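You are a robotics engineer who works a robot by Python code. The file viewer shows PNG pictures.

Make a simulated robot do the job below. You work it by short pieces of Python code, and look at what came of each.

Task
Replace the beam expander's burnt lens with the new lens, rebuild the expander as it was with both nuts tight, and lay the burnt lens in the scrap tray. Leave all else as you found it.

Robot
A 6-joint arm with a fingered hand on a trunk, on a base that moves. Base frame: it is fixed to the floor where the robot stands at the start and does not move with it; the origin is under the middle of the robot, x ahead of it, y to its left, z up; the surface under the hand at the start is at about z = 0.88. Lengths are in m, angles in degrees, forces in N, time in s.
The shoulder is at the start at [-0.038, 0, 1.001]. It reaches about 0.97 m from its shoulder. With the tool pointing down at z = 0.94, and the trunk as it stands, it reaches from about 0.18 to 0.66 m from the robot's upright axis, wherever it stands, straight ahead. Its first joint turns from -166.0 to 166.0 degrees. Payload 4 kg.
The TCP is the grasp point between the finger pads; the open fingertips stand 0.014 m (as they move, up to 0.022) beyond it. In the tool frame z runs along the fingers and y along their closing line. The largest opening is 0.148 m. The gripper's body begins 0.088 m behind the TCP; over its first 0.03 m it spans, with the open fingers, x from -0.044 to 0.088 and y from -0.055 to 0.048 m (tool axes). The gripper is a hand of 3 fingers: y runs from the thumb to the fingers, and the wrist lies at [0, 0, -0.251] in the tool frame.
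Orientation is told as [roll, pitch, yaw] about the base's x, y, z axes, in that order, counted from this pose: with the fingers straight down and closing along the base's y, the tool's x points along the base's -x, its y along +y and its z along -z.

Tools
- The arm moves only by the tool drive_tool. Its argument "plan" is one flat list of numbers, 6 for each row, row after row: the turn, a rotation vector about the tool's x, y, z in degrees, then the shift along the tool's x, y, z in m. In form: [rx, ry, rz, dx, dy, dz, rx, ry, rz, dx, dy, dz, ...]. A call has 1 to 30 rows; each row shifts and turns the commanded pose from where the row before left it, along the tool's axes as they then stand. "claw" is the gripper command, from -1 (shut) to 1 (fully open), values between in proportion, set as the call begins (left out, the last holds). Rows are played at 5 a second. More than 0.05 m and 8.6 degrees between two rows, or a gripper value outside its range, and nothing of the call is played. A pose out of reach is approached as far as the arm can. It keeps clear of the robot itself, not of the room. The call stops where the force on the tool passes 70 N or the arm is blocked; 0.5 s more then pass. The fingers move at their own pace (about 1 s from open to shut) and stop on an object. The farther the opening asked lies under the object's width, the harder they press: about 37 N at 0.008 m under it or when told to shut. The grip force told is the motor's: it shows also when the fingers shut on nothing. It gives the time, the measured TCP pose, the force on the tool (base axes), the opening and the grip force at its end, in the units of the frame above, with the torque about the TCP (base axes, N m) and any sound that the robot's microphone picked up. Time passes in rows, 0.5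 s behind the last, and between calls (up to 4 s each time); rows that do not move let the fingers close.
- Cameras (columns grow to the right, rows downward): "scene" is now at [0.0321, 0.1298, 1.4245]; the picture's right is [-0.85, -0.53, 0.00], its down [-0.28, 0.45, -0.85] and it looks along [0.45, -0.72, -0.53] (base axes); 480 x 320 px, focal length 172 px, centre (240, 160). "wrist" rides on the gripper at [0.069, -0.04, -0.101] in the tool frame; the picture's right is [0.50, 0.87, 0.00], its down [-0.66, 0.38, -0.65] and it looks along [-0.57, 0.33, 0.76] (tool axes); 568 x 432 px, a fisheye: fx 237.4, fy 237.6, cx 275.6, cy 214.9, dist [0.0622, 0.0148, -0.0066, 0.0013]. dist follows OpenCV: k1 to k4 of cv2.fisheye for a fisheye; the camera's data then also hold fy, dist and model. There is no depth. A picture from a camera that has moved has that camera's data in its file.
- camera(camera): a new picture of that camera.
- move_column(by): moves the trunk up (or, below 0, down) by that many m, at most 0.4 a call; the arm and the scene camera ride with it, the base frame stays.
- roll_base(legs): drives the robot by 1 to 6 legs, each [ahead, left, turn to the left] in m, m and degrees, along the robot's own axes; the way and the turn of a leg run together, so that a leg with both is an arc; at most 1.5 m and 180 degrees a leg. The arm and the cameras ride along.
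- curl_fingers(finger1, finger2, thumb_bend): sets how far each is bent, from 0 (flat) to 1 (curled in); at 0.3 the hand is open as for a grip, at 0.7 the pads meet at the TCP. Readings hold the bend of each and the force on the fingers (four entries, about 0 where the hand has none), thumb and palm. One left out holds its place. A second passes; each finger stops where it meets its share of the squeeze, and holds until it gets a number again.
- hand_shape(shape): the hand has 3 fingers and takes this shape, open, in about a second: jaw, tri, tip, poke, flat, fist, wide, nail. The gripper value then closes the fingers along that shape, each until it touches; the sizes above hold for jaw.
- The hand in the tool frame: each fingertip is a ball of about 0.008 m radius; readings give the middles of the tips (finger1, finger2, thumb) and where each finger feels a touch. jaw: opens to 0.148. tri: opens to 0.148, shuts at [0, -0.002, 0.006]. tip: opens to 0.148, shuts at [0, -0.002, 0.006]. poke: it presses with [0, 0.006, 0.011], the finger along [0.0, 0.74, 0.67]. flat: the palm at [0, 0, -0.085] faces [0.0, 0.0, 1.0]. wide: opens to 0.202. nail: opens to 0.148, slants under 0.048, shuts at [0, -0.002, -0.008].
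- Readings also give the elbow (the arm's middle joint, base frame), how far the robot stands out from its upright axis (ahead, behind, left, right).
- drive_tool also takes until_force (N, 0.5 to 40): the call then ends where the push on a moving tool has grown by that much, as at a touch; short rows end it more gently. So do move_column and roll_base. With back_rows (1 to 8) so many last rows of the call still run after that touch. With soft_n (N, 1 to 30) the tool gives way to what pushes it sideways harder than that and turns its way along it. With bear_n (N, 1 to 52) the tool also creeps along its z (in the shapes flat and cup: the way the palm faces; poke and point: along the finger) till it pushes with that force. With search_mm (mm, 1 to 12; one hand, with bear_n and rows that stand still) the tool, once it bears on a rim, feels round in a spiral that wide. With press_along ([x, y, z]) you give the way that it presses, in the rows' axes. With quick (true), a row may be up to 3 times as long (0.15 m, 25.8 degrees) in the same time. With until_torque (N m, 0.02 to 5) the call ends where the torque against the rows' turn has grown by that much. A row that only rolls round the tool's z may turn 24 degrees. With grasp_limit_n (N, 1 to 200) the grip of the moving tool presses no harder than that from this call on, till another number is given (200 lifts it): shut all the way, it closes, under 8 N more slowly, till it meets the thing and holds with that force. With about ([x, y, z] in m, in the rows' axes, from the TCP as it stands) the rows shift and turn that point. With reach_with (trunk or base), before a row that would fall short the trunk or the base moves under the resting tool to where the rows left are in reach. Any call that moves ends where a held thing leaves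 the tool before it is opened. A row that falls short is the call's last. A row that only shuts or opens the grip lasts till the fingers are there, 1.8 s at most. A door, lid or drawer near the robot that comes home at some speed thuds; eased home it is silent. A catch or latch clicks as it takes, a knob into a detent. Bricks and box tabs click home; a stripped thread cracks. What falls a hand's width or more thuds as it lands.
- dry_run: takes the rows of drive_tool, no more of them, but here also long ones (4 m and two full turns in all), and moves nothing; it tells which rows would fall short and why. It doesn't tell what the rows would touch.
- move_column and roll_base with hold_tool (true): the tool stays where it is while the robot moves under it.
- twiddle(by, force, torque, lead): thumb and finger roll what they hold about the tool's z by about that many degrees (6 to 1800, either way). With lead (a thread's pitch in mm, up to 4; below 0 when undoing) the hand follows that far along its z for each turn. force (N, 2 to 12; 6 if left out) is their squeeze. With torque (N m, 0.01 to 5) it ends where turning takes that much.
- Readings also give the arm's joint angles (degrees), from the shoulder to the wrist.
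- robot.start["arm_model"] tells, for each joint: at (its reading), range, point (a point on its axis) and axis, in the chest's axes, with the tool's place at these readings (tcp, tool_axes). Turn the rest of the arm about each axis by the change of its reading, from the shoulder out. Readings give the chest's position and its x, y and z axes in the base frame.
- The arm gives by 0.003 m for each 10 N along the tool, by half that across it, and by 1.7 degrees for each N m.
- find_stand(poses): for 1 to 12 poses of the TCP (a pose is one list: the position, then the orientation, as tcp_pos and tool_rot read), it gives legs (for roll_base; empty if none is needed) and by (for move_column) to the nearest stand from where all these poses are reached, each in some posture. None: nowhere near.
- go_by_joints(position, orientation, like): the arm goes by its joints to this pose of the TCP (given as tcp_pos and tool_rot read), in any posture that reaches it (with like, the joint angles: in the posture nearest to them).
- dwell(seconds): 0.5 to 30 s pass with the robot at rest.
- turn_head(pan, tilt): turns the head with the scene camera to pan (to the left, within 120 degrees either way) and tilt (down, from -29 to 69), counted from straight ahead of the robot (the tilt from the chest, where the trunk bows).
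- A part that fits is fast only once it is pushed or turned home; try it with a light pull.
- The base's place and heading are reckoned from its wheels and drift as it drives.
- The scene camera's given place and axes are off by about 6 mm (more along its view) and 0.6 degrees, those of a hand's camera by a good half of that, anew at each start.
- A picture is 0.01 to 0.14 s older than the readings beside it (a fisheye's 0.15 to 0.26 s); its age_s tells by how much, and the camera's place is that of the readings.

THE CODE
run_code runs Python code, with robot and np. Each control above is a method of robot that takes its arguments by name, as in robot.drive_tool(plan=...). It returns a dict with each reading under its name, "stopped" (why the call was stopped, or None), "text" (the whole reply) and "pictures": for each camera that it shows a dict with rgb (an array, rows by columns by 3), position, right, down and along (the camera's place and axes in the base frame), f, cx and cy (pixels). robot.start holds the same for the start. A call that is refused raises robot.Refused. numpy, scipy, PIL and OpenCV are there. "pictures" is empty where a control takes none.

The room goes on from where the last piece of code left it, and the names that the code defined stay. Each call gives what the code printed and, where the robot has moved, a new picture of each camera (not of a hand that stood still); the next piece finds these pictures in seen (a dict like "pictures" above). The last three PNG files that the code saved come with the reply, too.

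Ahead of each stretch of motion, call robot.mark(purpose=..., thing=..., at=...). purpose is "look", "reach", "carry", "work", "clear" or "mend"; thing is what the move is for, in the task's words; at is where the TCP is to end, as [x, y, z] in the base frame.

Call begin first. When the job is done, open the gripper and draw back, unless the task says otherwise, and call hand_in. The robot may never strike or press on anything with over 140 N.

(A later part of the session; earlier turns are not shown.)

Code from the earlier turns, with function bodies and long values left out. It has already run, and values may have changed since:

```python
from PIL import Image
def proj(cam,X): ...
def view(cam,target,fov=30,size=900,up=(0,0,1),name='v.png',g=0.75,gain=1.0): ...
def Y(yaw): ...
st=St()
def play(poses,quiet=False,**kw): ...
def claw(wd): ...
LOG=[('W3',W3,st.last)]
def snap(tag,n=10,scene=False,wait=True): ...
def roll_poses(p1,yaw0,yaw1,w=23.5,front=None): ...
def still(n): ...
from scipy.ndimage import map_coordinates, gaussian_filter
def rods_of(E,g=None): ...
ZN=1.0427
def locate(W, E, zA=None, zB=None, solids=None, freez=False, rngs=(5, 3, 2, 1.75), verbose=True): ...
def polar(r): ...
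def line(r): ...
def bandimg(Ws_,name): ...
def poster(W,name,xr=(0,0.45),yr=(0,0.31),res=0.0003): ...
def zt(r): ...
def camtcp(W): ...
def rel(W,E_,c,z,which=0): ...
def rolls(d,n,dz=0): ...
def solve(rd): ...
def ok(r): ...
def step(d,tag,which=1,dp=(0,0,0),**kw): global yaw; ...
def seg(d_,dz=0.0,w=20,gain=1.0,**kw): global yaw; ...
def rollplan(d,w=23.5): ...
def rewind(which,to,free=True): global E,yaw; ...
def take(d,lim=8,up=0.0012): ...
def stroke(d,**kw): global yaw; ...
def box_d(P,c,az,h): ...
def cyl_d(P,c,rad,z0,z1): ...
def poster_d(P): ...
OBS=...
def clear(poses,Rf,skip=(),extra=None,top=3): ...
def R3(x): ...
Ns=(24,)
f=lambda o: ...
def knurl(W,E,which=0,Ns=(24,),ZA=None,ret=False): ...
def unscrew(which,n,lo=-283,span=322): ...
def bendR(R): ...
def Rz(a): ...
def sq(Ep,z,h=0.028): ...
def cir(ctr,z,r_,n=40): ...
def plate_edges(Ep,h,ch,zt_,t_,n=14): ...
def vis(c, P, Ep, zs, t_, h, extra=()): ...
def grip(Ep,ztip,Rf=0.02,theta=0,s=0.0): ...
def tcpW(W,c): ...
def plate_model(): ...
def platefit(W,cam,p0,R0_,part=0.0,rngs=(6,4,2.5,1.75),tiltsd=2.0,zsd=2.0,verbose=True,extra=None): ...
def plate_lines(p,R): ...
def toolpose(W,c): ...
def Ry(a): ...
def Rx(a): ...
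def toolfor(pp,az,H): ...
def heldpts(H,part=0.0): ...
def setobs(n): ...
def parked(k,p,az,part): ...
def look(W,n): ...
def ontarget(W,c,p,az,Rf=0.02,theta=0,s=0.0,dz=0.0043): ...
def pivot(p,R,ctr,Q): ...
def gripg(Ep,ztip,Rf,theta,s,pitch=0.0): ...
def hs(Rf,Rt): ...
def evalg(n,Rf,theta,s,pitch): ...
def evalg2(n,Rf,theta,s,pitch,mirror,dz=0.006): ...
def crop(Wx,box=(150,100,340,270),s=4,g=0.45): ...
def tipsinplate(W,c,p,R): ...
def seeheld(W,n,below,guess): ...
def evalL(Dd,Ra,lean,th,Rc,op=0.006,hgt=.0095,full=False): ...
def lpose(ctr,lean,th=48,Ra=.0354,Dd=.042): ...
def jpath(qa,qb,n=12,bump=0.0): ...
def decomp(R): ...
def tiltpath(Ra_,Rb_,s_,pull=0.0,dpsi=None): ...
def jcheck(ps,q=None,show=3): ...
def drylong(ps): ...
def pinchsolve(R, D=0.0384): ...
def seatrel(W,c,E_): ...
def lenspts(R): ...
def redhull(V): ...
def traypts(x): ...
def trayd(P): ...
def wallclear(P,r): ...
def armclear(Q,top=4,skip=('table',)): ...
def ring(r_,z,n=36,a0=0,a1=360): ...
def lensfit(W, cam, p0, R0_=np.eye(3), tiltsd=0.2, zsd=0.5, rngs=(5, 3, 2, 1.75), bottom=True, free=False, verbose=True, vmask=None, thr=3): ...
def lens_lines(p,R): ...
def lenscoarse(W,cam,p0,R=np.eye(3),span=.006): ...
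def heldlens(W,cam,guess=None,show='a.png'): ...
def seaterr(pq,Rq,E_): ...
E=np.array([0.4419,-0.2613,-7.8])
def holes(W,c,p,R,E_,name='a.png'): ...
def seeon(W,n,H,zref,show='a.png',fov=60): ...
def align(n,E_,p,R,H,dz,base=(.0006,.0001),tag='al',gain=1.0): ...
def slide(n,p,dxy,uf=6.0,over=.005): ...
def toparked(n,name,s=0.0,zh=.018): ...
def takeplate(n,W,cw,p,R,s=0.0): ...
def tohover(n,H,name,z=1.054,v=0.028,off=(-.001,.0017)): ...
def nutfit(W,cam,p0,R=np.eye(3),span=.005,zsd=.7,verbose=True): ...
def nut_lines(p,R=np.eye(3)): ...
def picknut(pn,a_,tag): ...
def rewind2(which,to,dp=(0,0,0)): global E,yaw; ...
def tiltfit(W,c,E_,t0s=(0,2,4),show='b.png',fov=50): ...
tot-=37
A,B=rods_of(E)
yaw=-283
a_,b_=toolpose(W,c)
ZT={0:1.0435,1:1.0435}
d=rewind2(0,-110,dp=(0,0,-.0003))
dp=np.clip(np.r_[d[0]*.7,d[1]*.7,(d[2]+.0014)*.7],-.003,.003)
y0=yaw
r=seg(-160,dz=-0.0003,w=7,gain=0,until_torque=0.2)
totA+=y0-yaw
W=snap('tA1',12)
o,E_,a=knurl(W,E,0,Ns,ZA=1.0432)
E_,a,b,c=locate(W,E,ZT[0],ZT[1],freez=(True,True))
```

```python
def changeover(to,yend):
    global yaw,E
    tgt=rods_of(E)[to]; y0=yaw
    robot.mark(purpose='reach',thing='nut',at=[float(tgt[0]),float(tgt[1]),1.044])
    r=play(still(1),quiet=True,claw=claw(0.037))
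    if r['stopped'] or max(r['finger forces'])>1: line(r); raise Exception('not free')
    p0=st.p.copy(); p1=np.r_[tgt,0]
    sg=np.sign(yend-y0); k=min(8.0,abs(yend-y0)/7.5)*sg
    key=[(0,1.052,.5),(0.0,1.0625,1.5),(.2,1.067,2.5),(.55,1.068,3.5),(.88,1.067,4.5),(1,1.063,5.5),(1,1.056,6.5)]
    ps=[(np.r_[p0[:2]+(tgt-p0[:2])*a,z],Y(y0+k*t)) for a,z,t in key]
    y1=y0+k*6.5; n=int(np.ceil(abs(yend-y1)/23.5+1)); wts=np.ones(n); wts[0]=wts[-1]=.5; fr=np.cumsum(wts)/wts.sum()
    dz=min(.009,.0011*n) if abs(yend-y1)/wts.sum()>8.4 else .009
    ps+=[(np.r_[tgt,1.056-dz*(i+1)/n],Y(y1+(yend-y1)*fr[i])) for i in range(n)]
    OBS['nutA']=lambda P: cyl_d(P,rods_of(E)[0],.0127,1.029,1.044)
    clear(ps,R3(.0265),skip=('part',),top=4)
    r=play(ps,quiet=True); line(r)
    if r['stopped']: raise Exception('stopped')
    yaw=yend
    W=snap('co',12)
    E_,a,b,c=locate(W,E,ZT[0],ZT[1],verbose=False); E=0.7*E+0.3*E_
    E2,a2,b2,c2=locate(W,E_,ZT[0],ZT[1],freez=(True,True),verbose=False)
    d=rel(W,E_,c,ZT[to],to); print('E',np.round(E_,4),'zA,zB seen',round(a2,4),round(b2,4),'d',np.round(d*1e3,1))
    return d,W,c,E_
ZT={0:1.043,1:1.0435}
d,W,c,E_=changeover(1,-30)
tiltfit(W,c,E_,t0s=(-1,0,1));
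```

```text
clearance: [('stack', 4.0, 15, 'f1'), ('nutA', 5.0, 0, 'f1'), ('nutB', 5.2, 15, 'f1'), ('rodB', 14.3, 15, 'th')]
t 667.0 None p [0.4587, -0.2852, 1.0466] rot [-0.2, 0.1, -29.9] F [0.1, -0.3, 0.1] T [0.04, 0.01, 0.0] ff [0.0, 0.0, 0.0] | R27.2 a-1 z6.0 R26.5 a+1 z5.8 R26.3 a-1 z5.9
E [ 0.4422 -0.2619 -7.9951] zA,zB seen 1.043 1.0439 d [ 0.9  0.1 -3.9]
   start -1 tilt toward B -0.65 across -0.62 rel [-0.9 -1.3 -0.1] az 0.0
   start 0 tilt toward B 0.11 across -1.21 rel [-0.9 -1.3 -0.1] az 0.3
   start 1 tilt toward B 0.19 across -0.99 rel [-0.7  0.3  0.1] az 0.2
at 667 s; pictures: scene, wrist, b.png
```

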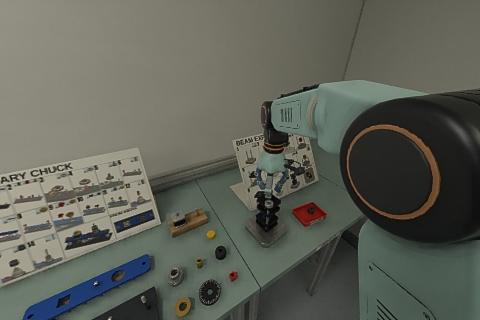

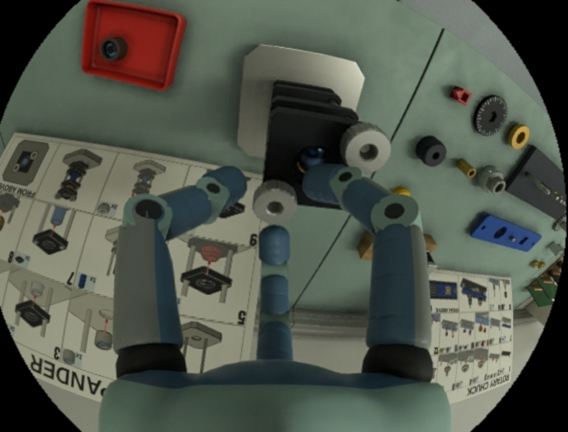

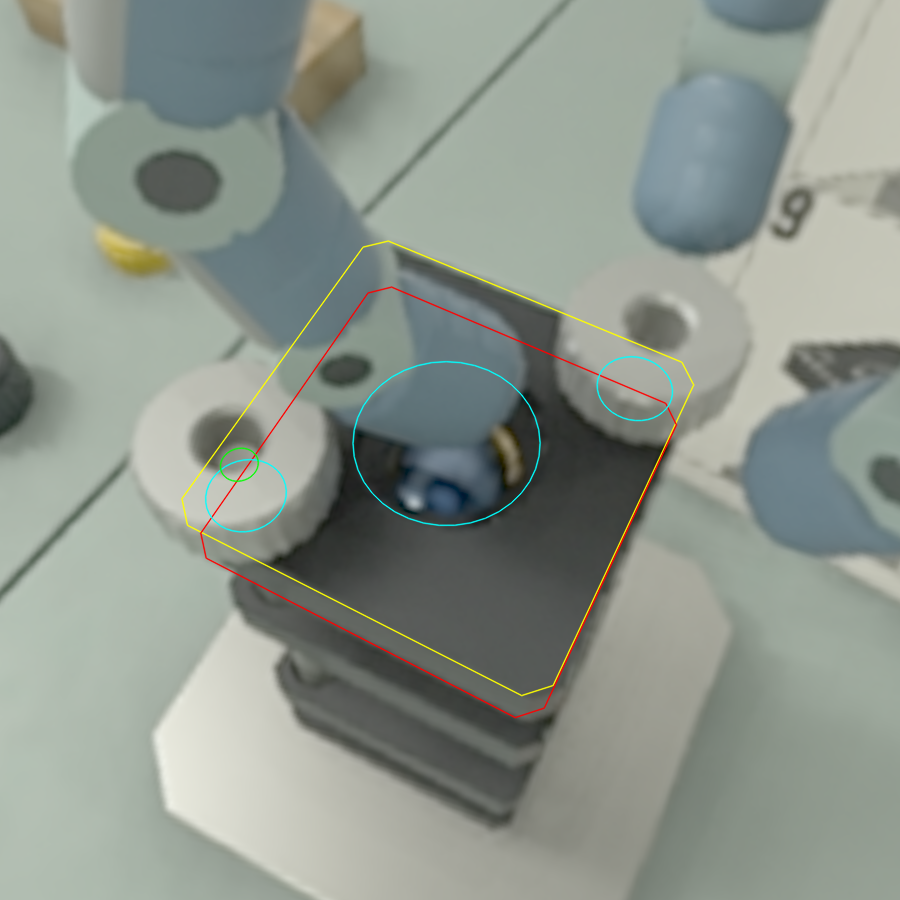

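```python
def knurl2(W,which):
    E_,a,b,c=locate(W,E,ZT[0],ZT[1],freez=(which==0,which==1),rngs=(6,3,2,1.75),verbose=False); ctr=rods_of(E_)[which]; top=(a,b)[which]
    az=np.degrees(np.arctan2(*(c['position'][:2]-ctr)[::-1])); t=az+np.arange(-42,42,0.5); out=[]
    def prof(z0,z1):
        Tt,Z=np.meshgrid(np.radians(t),np.linspace(top+z0,top+z1,12)); X=np.stack([ctr[0]+.0125*np.cos(Tt),ctr[1]+.0125*np.sin(Tt),Z],-1)
        m=proj(c,X); im=map_coordinates(W['rgb'].mean(2),[m[...,1],m[...,0]],order=3).mean(0); return im-gaussian_filter(im,14)
    for z0,z1 in((.001,-.001),(-.002,-.008),(-.009,-.0115)):
        d=prof(z0,z1)*np.hanning(len(t)); out.append([(d*np.exp(1j*24*np.radians(t-E_[2]))).sum()/len(t)*4])
    return np.array(out),E_,top,c
def report(tag,which):
    W=snap(tag,12); line(st.last); o,E_,top,c=knurl2(W,which); print('   yaw %.0f'%yaw,'phase',f(o),'E',np.round(E_,4),'top %.4f'%top,'nut-tcp',np.round(rel(W,E_,c,ZT[which],which)*1e3,1)); return W,c,E_
robot.mark(purpose='work',thing='nut',at=[float(B[0]),float(B[1]),1.044])
dp=np.clip(np.r_[d[0]*.7,d[1]*.7,(d[2]+.0014)*.7],-.003,.003)
r=play([(st.p+dp,st.R)]*3,quiet=True,claw=claw(0.014),grasp_limit_n=12); line(r)
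W,c,E_=report('tB0',1)
if ok(r):
    y0=yaw; r=seg(-200,dz=-0.0003,w=7,gain=0,until_torque=0.24); tot+=y0-yaw
    W,c,E_=report('tB1',1); print(tot)
view(c,np.r_[E_[:2],1.03],50,900,name='a.png',g=0.5);
```

```text
t 668.5 None p [0.4585, -0.2846, 1.0446] rot [-0.3, 0.1, -30.1] F [0.02, -0.27, 0.58] T [-0.02, 0.0, -0.01] ff [3.4, 3.1, 2.9] | R17.9 a+1 z5.8 R19.9 a+1 z5.7 R18.9 a+0 z5.7
t 669.0 None p [0.4587, -0.2847, 1.0442] rot [-0.3, 0.1, -30.1] F [-0.21, -0.11, 0.31] T [0.03, -0.01, -0.03] ff [7.3, 6.9, 6.6] | R18.3 a-2 z4.6 R19.3 a+1 z6.9 R17.9 a-0 z4.7
   yaw -30 phase  6.7@ 14.4  1.2@ 10.1  2.6@ 14.4 E [ 0.4412 -0.2616 -7.9287] top 1.0435 nut-tcp [-0.  -0.4 -2.3]
yaw -230 z 1.0450 t 675.4 None p [0.4615, -0.2863, 1.0455] rot [0.3, 0.2, 129.7] F [-4.4, -0.8, -0.1] T [0.03, 0.02, 0.14] ff [9.6, 12.2, 10.2] | R17.4 a-8 z5.2 R19.1 a-4 z5.8 R17.9 a-0 z4.7
t 675.9 None p [0.4617, -0.2864, 1.0453] rot [0.3, 0.2, 129.7] F [-3.48, -0.77, -0.11] T [-0.02, 0.03, 0.15] ff [9.7, 12.3, 10.1] | R17.1 a-1 z4.6 R19.1 a-4 z5.8 R17.9 a-0 z4.7
   yaw -230 phase  2.1@  3.2  0.6@  2.1  3.0@  3.9 E [ 0.4408 -0.2597 -7.727 ] top 1.0422 nut-tcp [-1.   1.5 -2. ]
1488
at 676 s; pictures: scene, wrist, a.png
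```

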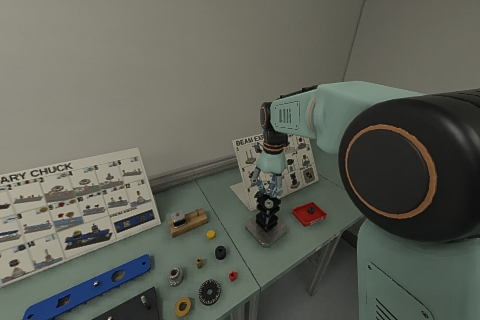

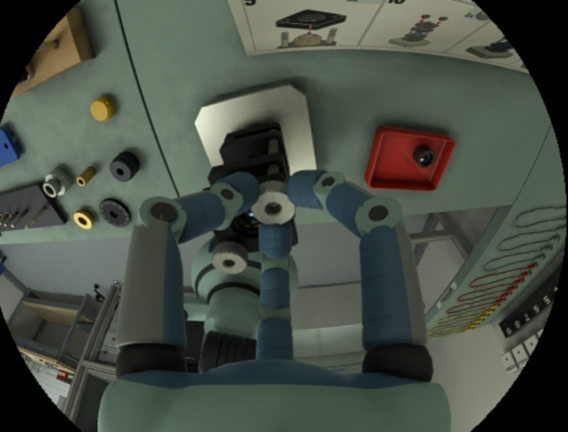

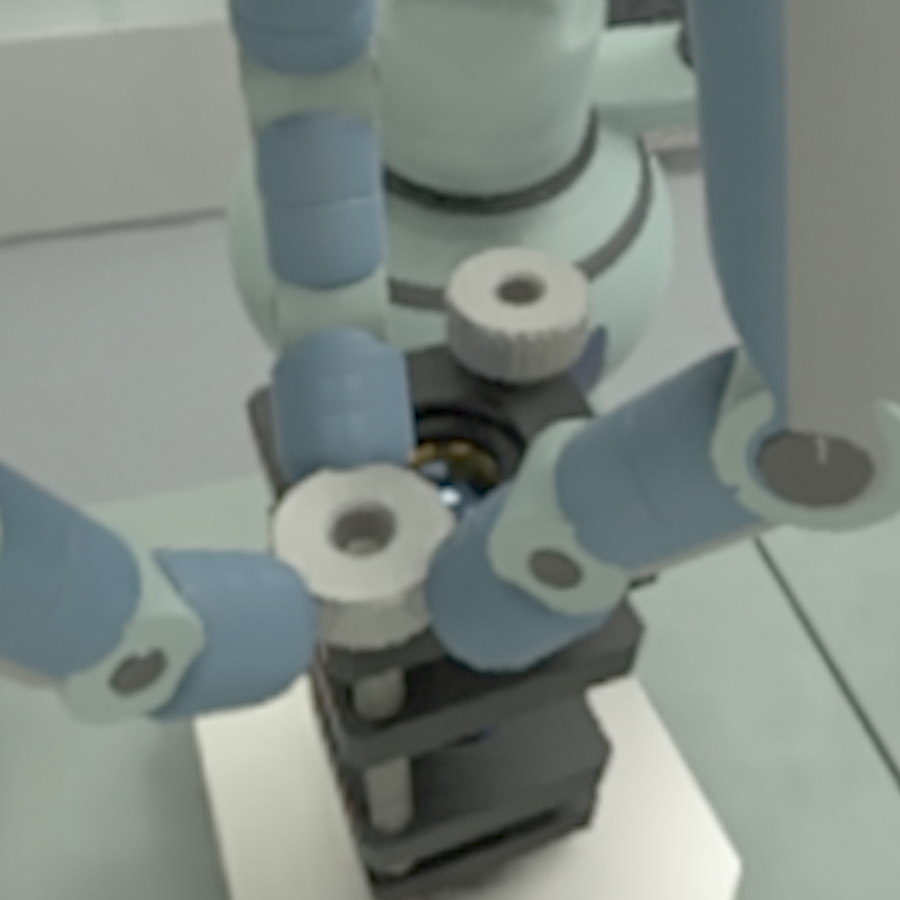

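```python
y0=yaw
ps=roll_poses(st.p+[-0.001,0.0006,-0.0008],yaw,-283,w=5,front=3)
r=play(ps,quiet=True,until_torque=0.12); line(r)
yaw=-283 if not r['stopped'] else (r['tool_rot'][2]-360); tot+=y0-yaw
W,c,E_=report('tB2',1); print(tot)
view(c,np.r_[E_[:2],1.0],50,900,name='a.png',g=0.5);
```

```text
t 679.6 None p [0.4617, -0.2866, 1.0446] rot [0.0, 0.1, 77.0] F [5.5, -2.5, 0.6] T [0.02, -0.01, 0.23] ff [14.5, 11.8, 6.7] | R17.8 a-18 z5.1 R18.9 a+6 z5.3 R16.0 a+1 z3.6
t 680.1 None p [0.4616, -0.2866, 1.0447] rot [0.0, 0.1, 77.0] F [6.06, -2.21, 0.6] T [0.04, 0.0, 0.21] ff [15.0, 12.0, 6.0] | R17.8 a-18 z5.1 R18.9 a+6 z5.3 R16.0 a+1 z3.6
   yaw -283 phase  2.3@  2.6  1.5@  1.2  3.5@ 14.5 E [ 0.4413 -0.2589 -7.871 ] top 1.0420 nut-tcp [-2.3  1.3 -1.8]
1541
at 680 s; pictures: scene, wrist, a.png
```

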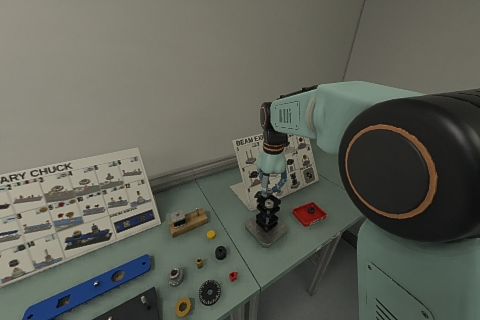

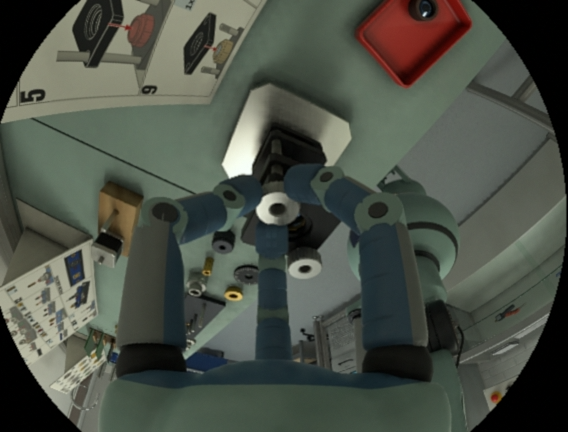

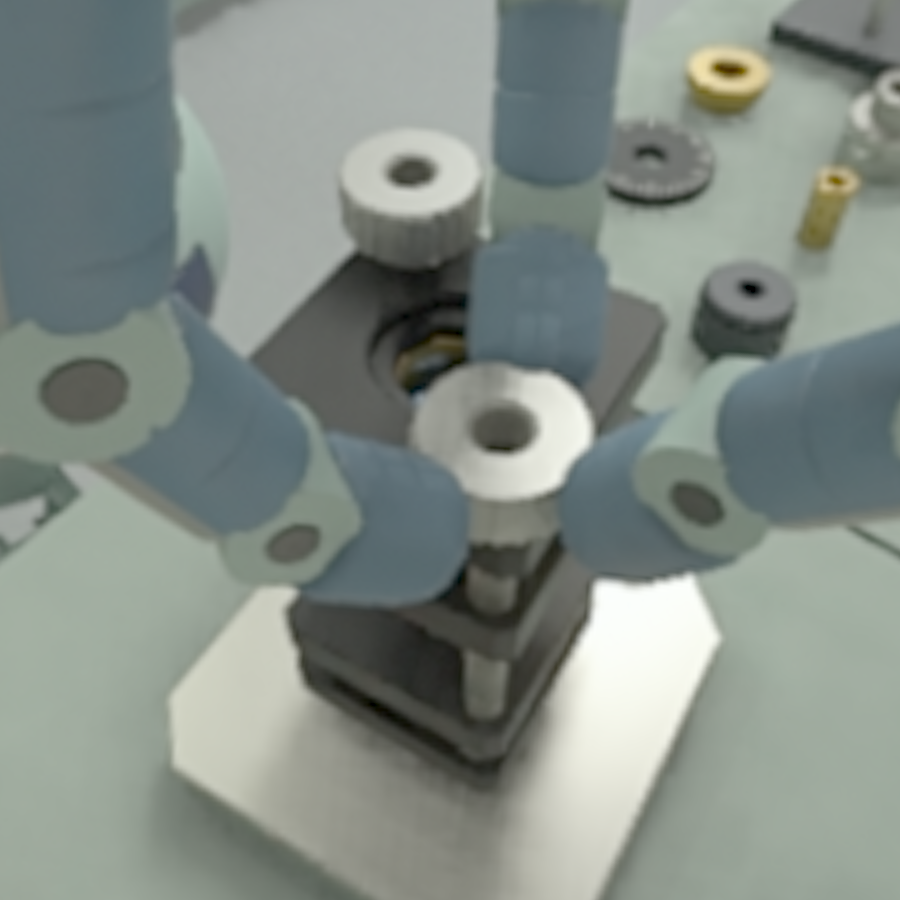

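```python
ZT={0:1.043,1:1.0427}
d=rewind2(1,-40,dp=(-0.0012,0.0008,0.0003))
W=LOG[-1][1]
E_,a,b,c=locate(W,E,ZT[0],ZT[1],freez=(True,True))
o,E_,top,c=knurl2(W,1); print(f(o),top)
tiltfit(W,c,E_,t0s=(-1,0,1),show=None)
ims=[]
for i in (len(LOG)-4,len(LOG)-3,len(LOG)-2,169,55,len(LOG)-1):
    tag,W_,rd=LOG[i]; E0,a0,b0,c0=locate(W_,E,None,1.043,freez=(False,True),verbose=False)
    ims.append(view(c0,np.r_[rods_of(E0)[1],1.04],17,500,name=None,g=0.6)['rgb']); print(tag,rd['tool_rot'][2],round(b0,4))
Image.fromarray(np.vstack([np.hstack(ims[:3]),np.hstack(ims[3:])])).save('b.png')
view(c,np.r_[E_[:2],1.01],50,900,name='a.png',g=0.5);
```

```text
rewound: E [ 0.4423 -0.2606 -7.8834] z assumed 1.0427 seen 1.0431 d [ 0.4 -0.4 -2.3] tcp [0.4587, -0.2853, 1.0441] ff 0.1
E [ 0.4423 -0.2605 -8.0009] dz,tilt [-0.45 -0.03 -0.01] zA,zB 1.0428 1.043 n 127
 4.8@ 14.8  2.2@ 12.0  2.2@ 14.8 1.043126910087109
   start -1 tilt toward B 1.81 across -1.25 rel [-0.3 -0.6  0.1] az 1.2
   start 0 tilt toward B 1.94 across -1.30 rel [-0.3 -0.6  0.2] az 1.2
   start 1 tilt toward B 2.04 across -1.36 rel [-0.3 -0.6  0.2] az 1.2
tB0 -30.1 1.0432
tB1 129.7 1.0419
tB2 77.0 1.0421
nB_s5 77.6 1.043
B4 76.5 1.0439
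rw -40.1 1.0432
at 684 s; pictures: scene, wrist, b.png, a.png
```

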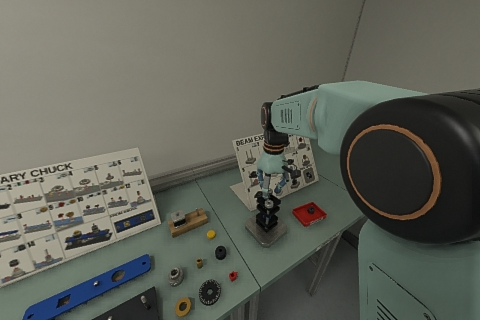

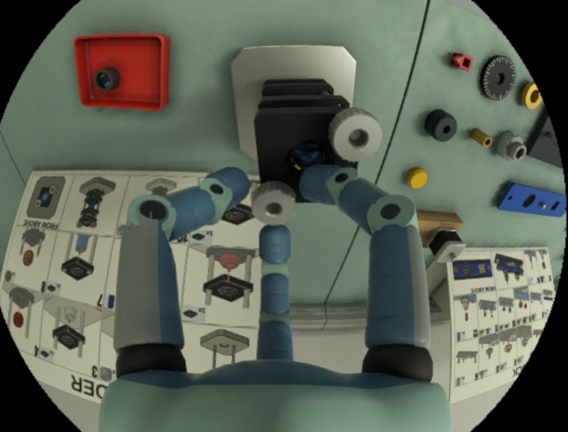

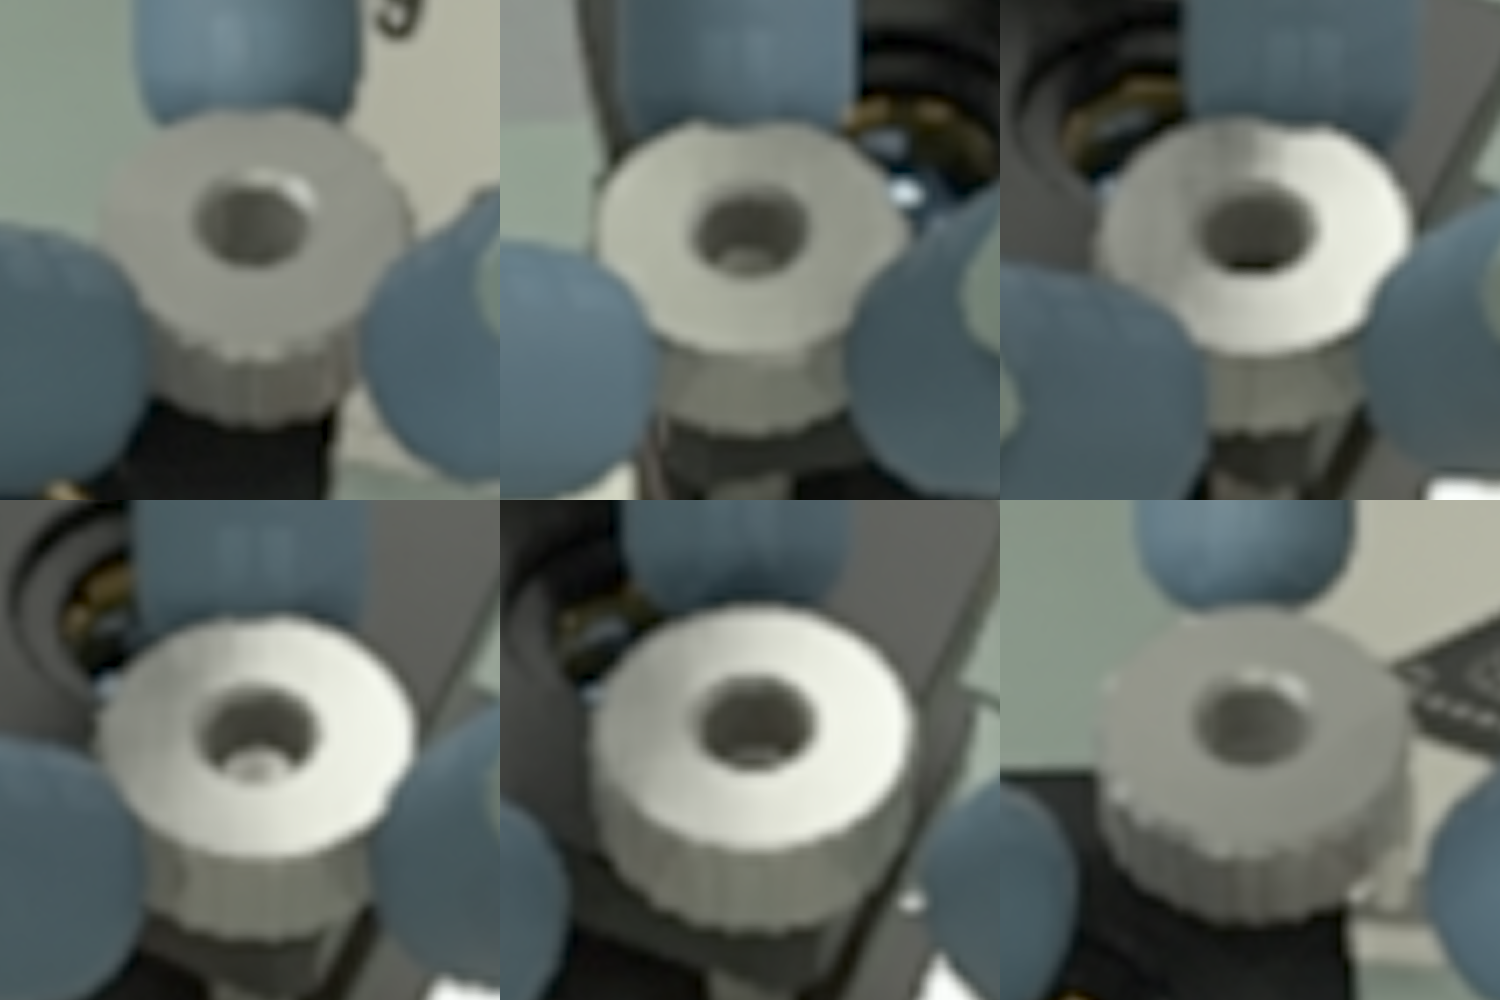

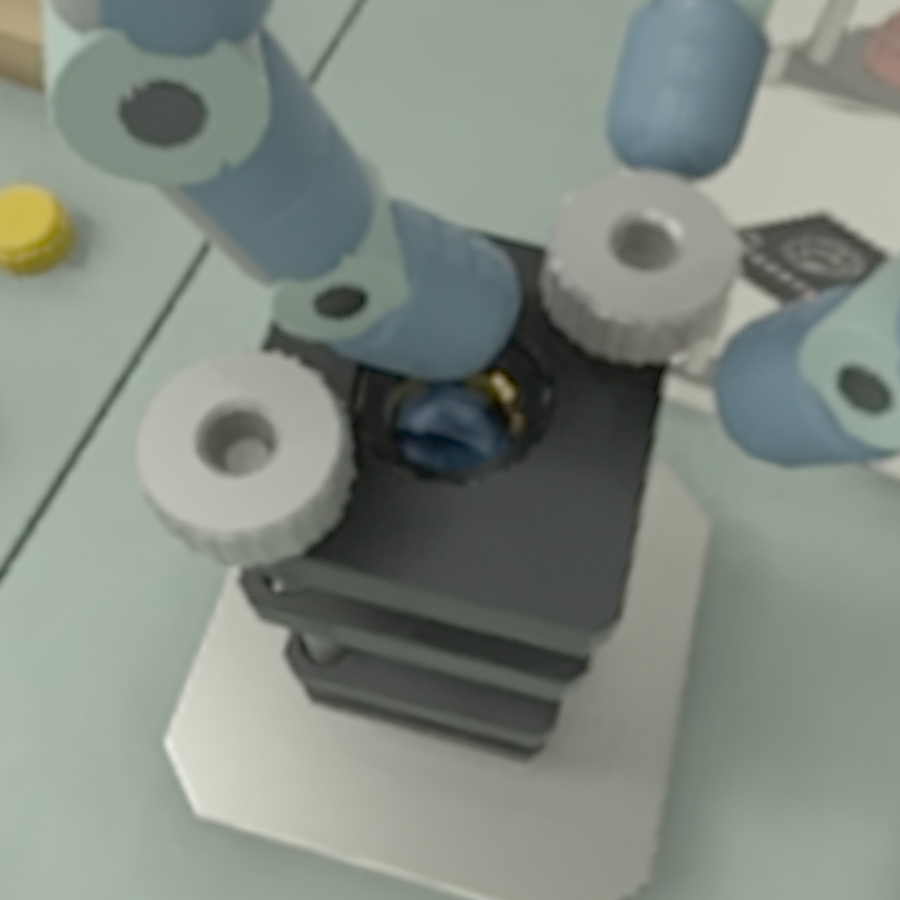

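```python
for i in list(range(40,55)):
    tag,W_,rd=LOG[i]; print(i,tag,end=' '); line(rd)
    try:
        E0,a0,b0,c0=locate(W_,E,ZN,ZN,verbose=False); print('      nut-tcp',np.round(rel(W_,E0,c0,ZN,1)*1e3,1),'az',round(E0[2],2),'gf',rd['gripper_force'])
    except Exception as e: print(e)
print(np.round(d*1e3,1), st.p, st.last['tcp_pos'])
```

```text
40 B2 t 134.4 None p [0.4592, -0.2862, 1.0423] rot [0.0, 0.1, -88.3] F [1.36, 0.15, 1.14] T [0.05, -0.03, 0.0] ff [6.8, 5.4, 3.4] | R19.8 a+0 z4.2 R19.2 a+2 z6.8 R17.4 a-1 z4.2
      nut-tcp [1.1 0.5 1.4] az -7.79 gf 5.8
41 sB t 135.1 None p [0.458, -0.2847, 1.0421] rot [0.1, 0.1, -81.4] F [2.6, -0.9, 0.9] T [0.0, -0.02, -0.09] ff [5.3, 6.3, 3.3] | R19.2 a+4 z5.5 R19.5 a+4 z6.3 R17.4 a-1 z4.2
      nut-tcp [1.3 0.3 1.5] az -5.25 gf 6.0
42 sB t 135.9 None p [0.4576, -0.286, 1.0405] rot [-0.4, 0.5, -74.4] F [1.5, -0.4, 0.4] T [-0.01, -0.01, -0.08] ff [5.6, 5.2, 3.8] | R19.2 a+4 z5.5 R19.8 a+4 z6.3 R18.0 a-2 z4.2
      nut-tcp [1.2 0.2 1.1] az -5.57 gf 5.9
43 sB t 137.9 None p [0.4581, -0.2855, 1.0416] rot [-0.5, 0.4, -68.4] F [1.44, -2.18, 0.19] T [0.0, -0.02, -0.16] ff [8.0, 11.1, 7.0] | R17.8 a-3 z4.9 R20.0 a+6 z6.4 R16.2 a-1 z5.0
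      nut-tcp [2.1 0.1 0.4] az -7.56 gf 11.3
44 sB t 139.2 None p [0.4584, -0.2852, 1.0418] rot [0.1, 0.0, -62.6] F [-0.66, -3.27, 0.2] T [0.0, -0.01, -0.25] ff [8.4, 11.6, 7.9] | R17.8 a-3 z4.9 R20.0 a+6 z6.4 R16.7 a+0 z4.6
      nut-tcp [ 1.4 -0.1  0.8] az -7.93 gf 10.9
45 sB t 140.4 None p [0.4585, -0.2869, 1.042] rot [0.1, 0.4, -57.7] F [0.26, -1.72, -1.75] T [-0.03, -0.05, -0.29] ff [10.2, 11.6, 7.7] | R18.5 a+1 z4.4 R20.0 a+6 z6.4 R15.6 a+2 z5.4
      nut-tcp [1.6 0.5 0.3] az -7.81 gf 10.8
46 sB t 142.4 None p [0.4571, -0.2875, 1.0426] rot [0.1, 0.0, -53.4] F [3.01, -7.24, -1.7] T [-0.05, -0.04, -0.1] ff [15.6, 15.1, 12.4] | R19.8 a-8 z4.9 R18.7 a-7 z5.2 R15.9 a-1 z5.7
      nut-tcp [0.9 1.3 0.2] az -7.87 gf 17.5
47 B3 t 144.9 None p [0.457, -0.288, 1.0425] rot [0.2, 0.0, -53.4] F [-0.35, -0.2, 1.36] T [0.0, -0.01, 0.02] ff [0.5, 0.0, 0.0] | R25.3 a+0 z5.9 R24.2 a-0 z6.2 R23.9 a+1 z4.9
      nut-tcp [0.9 1.9 0.3] az -8.01 gf 0.1
48 sB t 148.5 None p [0.4584, -0.2841, 1.044] rot [0.0, 0.4, -33.3] F [1.19, -2.4, 0.11] T [-0.04, -0.02, -0.15] ff [2.5, 7.7, 5.3] | R16.1 a-6 z5.1 R20.6 a+7 z5.4 R18.9 a-2 z5.6
      nut-tcp [ 1.7 -1.7 -1.9] az -7.9 gf 6.6
49 sB t 150.4 None p [0.4584, -0.285, 1.0445] rot [0.0, 0.2, -13.3] F [1.94, -5.38, 2.12] T [-0.05, -0.02, -0.18] ff [4.7, 9.1, 6.2] | R17.3 a-1 z4.6 R19.5 a+10 z6.5 R17.8 a+1 z4.2
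      nut-tcp [ 1.   0.1 -1.1] az -8.06 gf 7.3
50 sB t 152.3 None p [0.4589, -0.2854, 1.0447] rot [-0.1, 0.4, -6.7] F [-0.14, -0.7, 0.06] T [0.0, -0.01, -0.18] ff [9.7, 11.1, 9.7] | R18.0 a+2 z5.2 R19.1 a-0 z5.0 R18.5 a-1 z4.0
      nut-tcp [ 0.6  0.3 -0.9] az -8.23 gf 12.1
51 sB t 153.6 None p [0.4588, -0.2853, 1.0447] rot [0.2, 0.1, 0.8] F [1.89, -1.6, 0.08] T [0.01, 0.02, -0.07] ff [8.8, 10.3, 10.3] | R16.7 a-3 z5.0 R18.5 a-4 z4.8 R18.5 a-1 z4.0
      nut-tcp [ 0.9  0.2 -1.1] az -8.25 gf 12.0
52 sB t 154.7 None p [0.4588, -0.2855, 1.0447] rot [0.2, 0.3, 7.4] F [0.08, -0.44, -0.01] T [-0.01, 0.0, -0.16] ff [9.3, 12.3, 10.5] | R18.2 a+2 z5.1 R18.4 a+1 z4.8 R17.8 a-2 z4.5
      nut-tcp [ 0.8  0.3 -1.4] az -8.16 gf 12.2
53 sB t 156.0 None p [0.4599, -0.2865, 1.0439] rot [0.3, 0.3, 14.5] F [-0.83, 1.52, 0.09] T [0.04, -0.01, -0.12] ff [11.6, 10.5, 9.3] | R18.1 a-0 z5.4 R18.0 a+3 z6.0 R18.3 a+1 z4.5
      nut-tcp [ 0.2  0.7 -1.1] az -8.19 gf 11.8
54 sB t 158.1 None p [0.4603, -0.2856, 1.0443] rot [0.4, 0.4, 36.7] F [0.55, 3.39, 2.73] T [0.06, -0.01, -0.11] ff [11.0, 11.8, 9.2] | R18.3 a-0 z4.3 R18.4 a-1 z6.8 R18.2 a+3 z4.5
      nut-tcp [-0.3  1.1 -2.3] az -8.04 gf 11.8
[ 0.4 -0.4 -2.3] [ 0.4587254  -0.28313069  1.04445909] [0.4587, -0.2853, 1.0441]
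at 684 s; pictures: none, as the robot has not moved
```

```python
for i in list(range(10,28))+list(range(67,71)):
    tag,W_,rd=LOG[i]; print(i,tag,end=' '); line(rd)
    try:
        W_['rd']=W_.get('rd',rd)
        o,E0,top,c0=knurl2(W_,0); print('      nut-tcp',np.round(rel(W_,E0,c0,ZN,0)*1e3,1),'az',round(E0[2],2),'gf',rd['gripper_force'],'phase',f(o))
    except Exception as e: print(e)
```

```text
10 W13 t 60.9 None p [0.4243, -0.2354, 1.0431] rot [0.0, 0.2, 123.1] F [-0.19, -0.08, 0.1] T [-0.01, 0.0, -0.02] ff [0.0, 0.0, 0.0] | R26.6 a+1 z6.1 R27.9 a-1 z6.1 R26.8 a-0 z5.6
      nut-tcp [-0.2 -1.4 -0.6] az -8.74 gf 0.1 phase  2.7@  7.3  0.5@ 12.1  1.9@  7.5
11 Wa t 63.9 None p [0.4241, -0.2375, 1.0422] rot [0.3, 0.2, 140.8] F [-0.16, 0.67, 0.06] T [0.07, 0.03, -0.16] ff [6.4, 7.3, 7.7] | R17.7 a+8 z6.0 R17.9 a+5 z6.6 R19.0 a-1 z6.7
      nut-tcp [-0.1  1.3  0.2] az -8.82 gf 6.2 phase  3.6@  8.7  1.0@ 13.0  1.7@  9.6
12 Wb t 65.0 None p [0.4241, -0.2376, 1.0432] rot [0.3, 0.2, 145.7] F [0.73, 0.92, -0.29] T [-0.02, 0.0, -0.17] ff [6.1, 7.5, 7.0] | R17.3 a-0 z5.6 R20.0 a+7 z6.0 R17.5 a+1 z6.1
      nut-tcp [-0.5  0.6  0.3] az -8.78 gf 5.9 phase  3.8@  8.9  1.0@ 11.4  2.0@  9.1
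13 Wc1 t 73.8 None p [0.4242, -0.2383, 1.0432] rot [0.2, 0.2, -161.7] F [-0.34, -0.05, -0.05] T [0.01, -0.02, 0.0] ff [0.3, 0.1, 0.1] | R24.3 a+14 z5.8 R20.9 a+10 z5.4 R22.5 a-1 z6.6
      nut-tcp [ 0.9 -0.1 -0.5] az -8.8 gf 0.2 phase  7.0@  9.4  2.7@ 12.6  4.3@  8.3
14 Wc2 t 78.4 None p [0.4226, -0.2368, 1.0408] rot [0.2, 0.3, -140.1] F [0.12, -1.13, 0.69] T [0.02, -0.02, -0.1] ff [5.8, 4.1, 5.2] | R18.1 a+2 z6.5 R19.2 a-3 z4.4 R19.0 a-1 z5.6
      nut-tcp [0.1 0.8 0.4] az -8.75 gf 6.1 phase  7.9@  7.8  1.5@ 10.8  2.5@  8.4
15 Wd t 81.2 None p [0.4227, -0.238, 1.0415] rot [0.2, 0.2, -139.9] F [-1.55, -0.6, -0.07] T [0.0, -0.03, 0.03] ff [32.7, 32.2, 34.6] | R17.8 a+3 z4.4 R17.6 a-2 z4.7 R16.7 a-1 z4.2
      nut-tcp [0.6 0.5 1.8] az -8.8 gf 36.8 phase  9.2@  8.5  0.8@ 11.6  3.6@  8.4
16 We t 86.1 None p [0.4221, -0.2384, 1.0417] rot [0.2, 0.0, -120.5] F [-1.07, -1.65, -2.25] T [0.01, -0.03, -0.36] ff [38.6, 32.8, 30.6] | R18.5 a+6 z5.4 R17.0 a+7 z4.9 R15.9 a+1 z4.0
      nut-tcp [1.2 1.1 1.2] az -8.71 gf 36.9 phase 10.9@  8.9  0.1@  6.4  2.2@  8.0
17 Wf t 89.4 None p [0.4244, -0.2388, 1.0479] rot [0.6, -0.1, -115.3] F [1.18, 2.01, 3.44] T [-0.01, 0.02, 0.0] ff [0.0, 0.0, 0.0] | R23.4 a-2 z6.6 R34.7 a+6 z9.0 R24.5 a+2 z5.9
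      nut-tcp [-1.1 -0.3 -7.3] az -8.7 gf 0.1 phase 10.7@  8.5  0.3@  6.5  2.9@  6.6
18 Wg t 90.9 None p [0.4228, -0.2402, 1.041] rot [0.2, -0.2, -115.2] F [0.57, -2.42, 12.53] T [-0.31, -0.01, 0.01] ff [0.0, 12.6, 0.1] | R25.2 a+2 z5.9 R23.2 a-0 z4.5 R25.0 a-1 z5.8
      nut-tcp [0.6 1.6 1.7] az -8.68 gf 0.0 phase 11.6@  9.1  0.4@  9.0  3.2@  7.4
19 Wh t 93.5 None p [0.4219, -0.2375, 1.0437] rot [-0.2, 0.1, -115.2] F [0.35, 1.18, 3.75] T [-0.07, -0.02, 0.0] ff [0.0, 4.3, 0.0] | R25.2 a+2 z5.9 R25.7 a+0 z6.7 R25.0 a-1 z5.8
      nut-tcp [ 0.6 -0.3 -0.1] az -8.84 gf 0.1 phase 10.2@  8.7  0.3@  8.3  2.6@  7.3
20 Wi t 98.1 None p [0.422, -0.2364, 1.0409] rot [-0.1, 0.0, -126.8] F [-3.32, -0.04, 0.02] T [-0.04, 0.0, 0.24] ff [32.4, 35.9, 33.2] | R17.7 a-10 z5.7 R17.8 a-7 z4.4 R15.9 a-0 z4.2
      nut-tcp [ 1.3 -0.2  1.4] az -8.64 gf 35.6 phase 12.0@  8.5  0.8@ 14.6  4.1@  8.0
21 s t 99.4 None p [0.4228, -0.2373, 1.0413] rot [-0.2, -0.1, -114.7] F [-2.3, 0.9, 1.6] T [-0.06, 0.02, 0.26] ff [30.0, 37.3, 37.1] | R17.6 a+15 z5.4 R18.3 a+2 z4.3 R15.9 a-0 z4.2
      nut-tcp [ 0.8 -0.6  1.8] az -8.35 gf 36.1 phase  6.1@  9.7  3.1@  9.3  1.7@  8.1
22 s t 100.5 None p [0.4228, -0.2366, 1.0405] rot [-0.4, 0.0, -109.9] F [-2.3, 2.7, -0.1] T [-0.04, 0.06, 0.1] ff [30.0, 36.6, 39.0] | R16.7 a+15 z4.1 R18.4 a+10 z4.9 R15.9 a-0 z4.2
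      nut-tcp [-0.2 -0.9  1.8] az -8.26 gf 36.4 phase  9.9@  6.7  0.4@  1.5  3.9@  6.3
23 s t 101.5 None p [0.4231, -0.2365, 1.0405] rot [-0.4, 0.2, -105.4] F [-2.3, 1.4, 1.0] T [-0.05, 0.05, -0.22] ff [31.2, 37.0, 40.7] | R16.3 a+17 z4.0 R18.7 a+15 z5.0 R17.2 a-1 z4.9
      nut-tcp [-0.4 -0.5  1.8] az -8.85 gf 36.2 phase  7.0@  8.6  1.2@  4.1  3.0@  6.9
24 s t 102.6 None p [0.4228, -0.2363, 1.0404] rot [-0.5, 0.1, -101.0] F [-1.8, 5.2, 0.0] T [-0.02, -0.01, -0.4] ff [32.3, 40.0, 39.6] | R16.6 a-2 z3.8 R18.7 a+15 z5.0 R15.9 a+1 z4.9
      nut-tcp [-0.2 -1.4  1.3] az -8.78 gf 36.9 phase 10.6@  9.5  0.8@  3.6  3.7@  8.7
25 Wj t 106.4 None p [0.4237, -0.2365, 1.0492] rot [0.1, 0.2, -68.9] F [-0.27, -0.06, 0.06] T [0.01, -0.02, 0.02] ff [0.1, 0.1, 0.0] | R24.4 a-0 z5.8 R24.1 a-0 z5.5 R24.0 a-1 z6.4
      nut-tcp [-1.4 -1.1 -6.5] az -9.31 gf 0.1 phase  7.0@  5.4  2.5@  4.6  4.8@  7.3
26 Wk t 112.5 None p [0.4215, -0.241, 1.0416] rot [-0.3, -0.4, -46.9] F [-2.29, -3.51, 14.41] T [-0.07, -0.06, 0.08] ff [4.7, 7.8, 8.6] | R21.3 a-12 z6.5 R14.8 a-2 z5.8 R13.9 a+0 z4.7
      nut-tcp [1.3 4.6 1.1] az -10.04 gf 4.9 phase  1.6@  7.5  1.4@  8.8  2.8@  8.5
27 Wl t 113.9 None p [0.4221, -0.2402, 1.0418] rot [-0.3, -0.1, -47.0] F [-0.73, 0.21, 2.11] T [0.02, -0.04, 0.02] ff [0.0, 2.2, 0.0] | R25.3 a+1 z6.2 R27.3 a-1 z4.4 R25.7 a+1 z6.0
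      nut-tcp [-0.5  3.5  0.7] az -10.07 gf 0.1 phase  3.6@  9.5  2.0@  7.6  3.3@  9.5
67 A1 t 229.9 None p [0.4245, -0.2383, 1.0442] rot [0.2, 0.0, 119.8] F [-0.01, -0.18, 0.12] T [-0.01, -0.02, 0.02] ff [0.0, 0.0, 0.0] | R25.7 a+1 z6.2 R25.4 a+3 z5.9 R24.6 a-2 z6.7
      nut-tcp [-0.5 -1.2 -0.9] az -7.36 gf 0.0 phase  4.5@ 10.6  1.2@ 11.5  1.5@ 10.4
68 A2 t 231.8 None p [0.4245, -0.2385, 1.0438] rot [0.2, 0.0, 119.8] F [-0.52, -1.08, -0.23] T [-0.02, -0.01, 0.03] ff [7.6, 6.6, 6.2] | R19.7 a-0 z5.4 R18.0 a+0 z4.6 R18.4 a+1 z5.5
      nut-tcp [-0.5 -0.9 -0.4] az -7.35 gf 8.7 phase  4.3@  9.7  0.8@  7.6  1.8@ 10.0
69 sA t 233.6 None p [0.4241, -0.2387, 1.0441] rot [0.3, 0.0, 135.9] F [-0.88, 0.55, 0.3] T [-0.01, 0.01, -0.05] ff [7.2, 6.5, 6.6] | R19.2 a+0 z6.0 R18.0 a+0 z4.6 R18.4 a+1 z5.5
      nut-tcp [ 0.1 -1.  -0.9] az -7.46 gf 8.7 phase  4.7@ 11.3  1.2@ 13.9  1.2@ 11.4
70 sA t 234.9 None p [0.4244, -0.2386, 1.0441] rot [0.1, -0.1, 142.0] F [-2.74, -0.91, 0.85] T [-0.01, 0.03, -0.06] ff [10.7, 9.6, 8.4] | R19.5 a+2 z6.6 R18.0 a+0 z4.6 R16.4 a+3 z5.4
      nut-tcp [-0.2 -0.9 -0.3] az -7.25 gf 12.0 phase  4.8@  2.1  1.1@  4.0  2.4@  1.1
at 684 s; pictures: none, as the robot has not moved
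```

```python
for i in list(range(29,41)):
    tag,W_,rd=LOG[i]; print(i,tag,end=' '); line(rd)
    try:
        W_['rd']=W_.get('rd',rd)
        o,E0,top,c0=knurl2(W_,1); print('      nut-tcp',np.round(rel(W_,E0,c0,ZN,1)*1e3,1),'az',round(E0[2],2),'gf',rd['gripper_force'],'phase',f(o))
    except Exception as e: print(e)
for i in range(41,55):
    tag,W_,rd=LOG[i]; o,E0,top,c0=knurl2(W_,1); print(i,rd['tool_rot'][2],rd['torque'][2],f(o))
```

```text
29 B0 t 119.9 None p [0.454, -0.2862, 1.043] rot [0.3, 0.1, -125.0] F [0.69, 0.11, -0.6] T [-0.02, -0.02, 0.01] ff [8.4, 6.0, 6.9] | R20.6 a+0 z6.1 R19.0 a+1 z5.3 R17.9 a+0 z6.4
      nut-tcp [ 2.6  0.8 -0.3] az -10.15 gf 8.6 phase 12.0@  9.2  0.4@ 13.5  2.4@  9.4
30 sB t 121.0 None p [0.4569, -0.2859, 1.0434] rot [0.2, 0.1, -117.3] F [-0.7, 0.5, -0.3] T [0.01, -0.02, -0.09] ff [10.6, 8.8, 10.0] | R19.8 a+5 z6.0 R18.4 a+2 z5.3 R17.9 a+0 z6.4
      nut-tcp [ 1.7  0.9 -0.4] az -10.11 gf 11.7 phase 11.8@  8.8  0.5@ 13.3  1.9@  8.4
31 sB t 121.9 None p [0.4569, -0.2855, 1.0435] rot [0.2, -0.1, -109.4] F [-0.6, 1.0, 0.7] T [0.03, 0.0, -0.18] ff [9.5, 11.1, 10.0] | R19.8 a+5 z6.0 R18.7 a+5 z5.0 R17.9 a+0 z6.4
      nut-tcp [ 1.6  0.3 -0.2] az -9.75 gf 11.8 phase  8.1@ 10.0  0.3@ 14.7  2.1@  8.2
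32 sB t 122.8 None p [0.4567, -0.2861, 1.0436] rot [0.2, 0.0, -103.5] F [-3.2, 1.9, 0.1] T [0.02, 0.01, -0.27] ff [11.8, 11.2, 10.9] | R19.8 a+5 z6.0 R16.9 a+4 z4.8 R17.9 a+0 z6.4
      nut-tcp [ 1.7  0.7 -0.1] az -9.9 gf 12.2 phase  9.4@  9.5  0.6@  3.1  2.9@  9.4
33 sB t 123.9 None p [0.4544, -0.2872, 1.0428] rot [0.2, 0.1, -99.8] F [-3.1, -1.8, -1.0] T [0.01, 0.04, -0.3] ff [20.5, 17.8, 15.7] | R20.5 a+1 z5.8 R17.2 a+10 z5.2 R15.4 a+1 z3.8
      nut-tcp [ 2.   1.3 -0.1] az -7.04 gf 20.3 phase 11.4@  9.0  0.5@  2.8  2.0@  8.9
34 sB t 125.3 None p [0.4541, -0.2876, 1.0427] rot [0.2, 0.0, -96.8] F [-1.5, -2.4, -2.2] T [0.0, 0.01, -0.42] ff [30.2, 25.0, 23.2] | R19.8 a+4 z5.0 R16.4 a+8 z5.0 R14.8 a-2 z5.0
      nut-tcp [ 2.3  2.2 -0.2] az -10.12 gf 27.8 phase  9.0@  9.7  1.2@  5.6  1.5@  9.5
35 sB t 125.8 None p [0.4539, -0.2877, 1.0427] rot [0.2, 0.1, -95.1] F [-0.9, -3.3, -1.9] T [0.01, -0.03, -0.45] ff [31.5, 26.4, 22.4] | R19.8 a+4 z5.0 R16.4 a+8 z5.0 R14.8 a-2 z5.0
      nut-tcp [ 2.2  2.3 -0.1] az -8.79 gf 28.5 phase  9.5@ 10.3  1.4@  5.4  2.2@ 10.2
36 sB t 126.3 None p [0.4539, -0.2875, 1.043] rot [0.2, 0.1, -92.8] F [-0.9, -2.7, 0.8] T [0.01, -0.01, -0.49] ff [33.1, 27.4, 22.5] | R19.4 a+5 z5.6 R16.4 a+8 z5.0 R14.8 a-2 z5.0
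      nut-tcp [2.  2.5 0.8] az -8.43 gf 27.3 phase  8.7@  9.9  1.5@  6.1  2.7@ 10.4
37 sB t 128.0 None p [0.454, -0.2879, 1.043] rot [0.2, 0.3, -90.8] F [-1.3, -3.7, -1.1] T [0.01, -0.03, -0.43] ff [39.3, 29.4, 28.2] | R20.5 a+3 z4.5 R16.2 a+9 z5.1 R15.6 a-0 z5.1
      nut-tcp [2.1 2.7 0.4] az -9.91 gf 34.2 phase  9.7@ 13.9  2.4@ 11.1  3.5@ 13.4
38 sB t 129.2 stopped in row 2: the held thing left the tool; the commanded pose is now the measured one p [0.4556, -0.2854, 1.0511] rot [0.6, -0.1, -87.9] F [2.3, 3.7, 14.5] T [0.07, -0.03, 0.02] ff [1.4, 5.7, 9.1] | R16.9 a-24 z5.9 R10.0 a-58 z0.7 R5.7 a+4 z1.4
      nut-tcp [ 3.5  0.7 -8.6] az -7.56 gf 0.0 phase  0.3@  5.7  0.2@  8.9  0.1@ 13.8
39 B1 t 131.6 None p [0.4572, -0.2839, 1.0518] rot [0.6, -0.1, -87.9] F [0.0, 0.0, -0.32] T [0.0, -0.02, 0.0] ff [0.0, 0.0, 0.0] | R25.0 a+1 z5.5 R25.6 a+1 z6.5 R25.2 a+0 z6.5
      nut-tcp [ 2.6  0.3 -7.4] az -7.77 gf 0.0 phase  9.2@ 10.3  1.6@  7.8  3.3@ 11.0
40 B2 t 134.4 None p [0.4592, -0.2862, 1.0423] rot [0.0, 0.1, -88.3] F [1.36, 0.15, 1.14] T [0.05, -0.03, 0.0] ff [6.8, 5.4, 3.4] | R19.8 a+0 z4.2 R19.2 a+2 z6.8 R17.4 a-1 z4.2
      nut-tcp [1.1 0.5 1.4] az -7.78 gf 5.8 phase  9.3@ 10.7  1.7@  8.8  2.3@ 10.1
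41 -81.4 -0.09 11.7@ 11.2  2.7@  8.1  2.7@ 10.6
42 -74.4 -0.08  9.3@ 10.5  2.6@  8.0  2.5@ 10.6
43 -68.4 -0.16  7.2@ 12.1  1.8@  9.8  2.4@ 12.0
44 -62.6 -0.25  7.6@ 10.8  2.2@  8.9  2.6@ 12.0
45 -57.7 -0.29  7.1@ 10.8  2.5@  8.5  2.3@ 10.7
46 -53.4 -0.1  3.9@  1.7  1.5@ 12.2  1.7@  1.8
47 -53.4 0.02  3.9@  0.9  2.3@ 13.5  1.8@  1.3
48 -33.3 -0.15  7.0@  2.3  1.0@ 11.9  1.2@  2.5
49 -13.3 -0.18  7.3@  4.3  0.9@  9.0  2.3@  4.4
50 -6.7 -0.18  5.6@  9.1  0.9@ 12.6  2.9@  9.7
51 0.8 -0.07  5.1@  5.0  0.7@ 10.3  2.5@  6.5
52 7.4 -0.16  4.9@  5.6  1.4@ 10.6  3.6@  7.5
53 14.5 -0.12  3.7@  6.9  0.9@ 10.7  2.0@  9.3
54 36.7 -0.11  1.6@  4.6  0.2@ 10.0  3.2@  4.6
at 684 s; pictures: none, as the robot has not moved
```

```python
dp=np.array([0.0003,-0.0003,-0.0018])
r=play([(st.p+dp*.5,Y(-29)),(st.p+dp,Y(-18))],quiet=True); yaw=-18; line(r)
r=play(still(3),quiet=True,claw=claw(0.014),grasp_limit_n=12); line(r)
W,c,E_=report('tB3',1)
def tstep(d,which,lim=None,dp=(0,0,0),tag='ts',w=4,**kw):
    global yaw
    n=max(1,int(np.ceil(abs(d)/w))); p0=st.p.copy(); y0=yaw
    if lim: kw['grasp_limit_n']=lim
    r=play([(p0+np.array(dp)*min(1,2*k/n),Y(y0+d*k/n)) for k in range(1,n+1)],quiet=True,**kw)
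    yaw=y0+d if not r['stopped'] else y0+((r['tool_rot'][2]-y0-d/2+180)%360-180)+d/2
    if r['stopped']: line(r)
    return r,report(tag,which)
if ok(r):
    r,(W,c,E_)=tstep(-22,1)
view(c,np.r_[B,1.036],34,800,name='a.png',g=0.6);
```

```text
t 684.9 None p [0.4588, -0.2849, 1.0415] rot [-0.4, 0.1, -18.0] F [-0.3, -0.4, -1.1] T [0.02, 0.0, 0.01] ff [0.0, 0.1, 0.0] | R25.0 a-2 z6.1 R24.2 a+1 z6.4 R24.2 a-0 z5.9
t 685.9 None p [0.4588, -0.2849, 1.0412] rot [-0.4, 0.1, -18.2] F [0.03, -0.08, 0.27] T [0.02, -0.03, 0.0] ff [6.8, 6.6, 6.7] | R17.2 a+3 z5.9 R20.1 a+0 z4.5 R18.1 a-1 z5.7
t 686.4 None p [0.4588, -0.285, 1.0413] rot [-0.4, 0.1, -18.1] F [-0.01, 0.53, -0.08] T [-0.02, 0.01, 0.02] ff [6.8, 6.6, 6.4] | R17.2 a+3 z5.9 R20.1 a+0 z4.5 R18.1 a-1 z5.7
   yaw -18 phase  4.8@ 14.4  0.9@ 12.4  1.6@ 14.7 E [ 0.443  -0.2633 -8.1065] top 1.0427 nut-tcp [ 0.8 -0.2  0.1]
t 688.6 None p [0.4589, -0.2849, 1.0413] rot [-0.5, -0.2, -39.8] F [0.52, 2.06, -0.16] T [0.05, -0.04, 0.29] ff [10.7, 12.3, 9.5] | R16.6 a-11 z5.9 R17.9 a-10 z5.0 R18.3 a+1 z5.2
   yaw -40 phase  5.3@ 14.0  1.6@ 12.0  2.4@ 14.2 E [ 0.4424 -0.2607 -8.1643] top 1.0436 nut-tcp [ 0.5 -0.2 -0.2]
at 689 s; pictures: scene, wrist, a.png
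```

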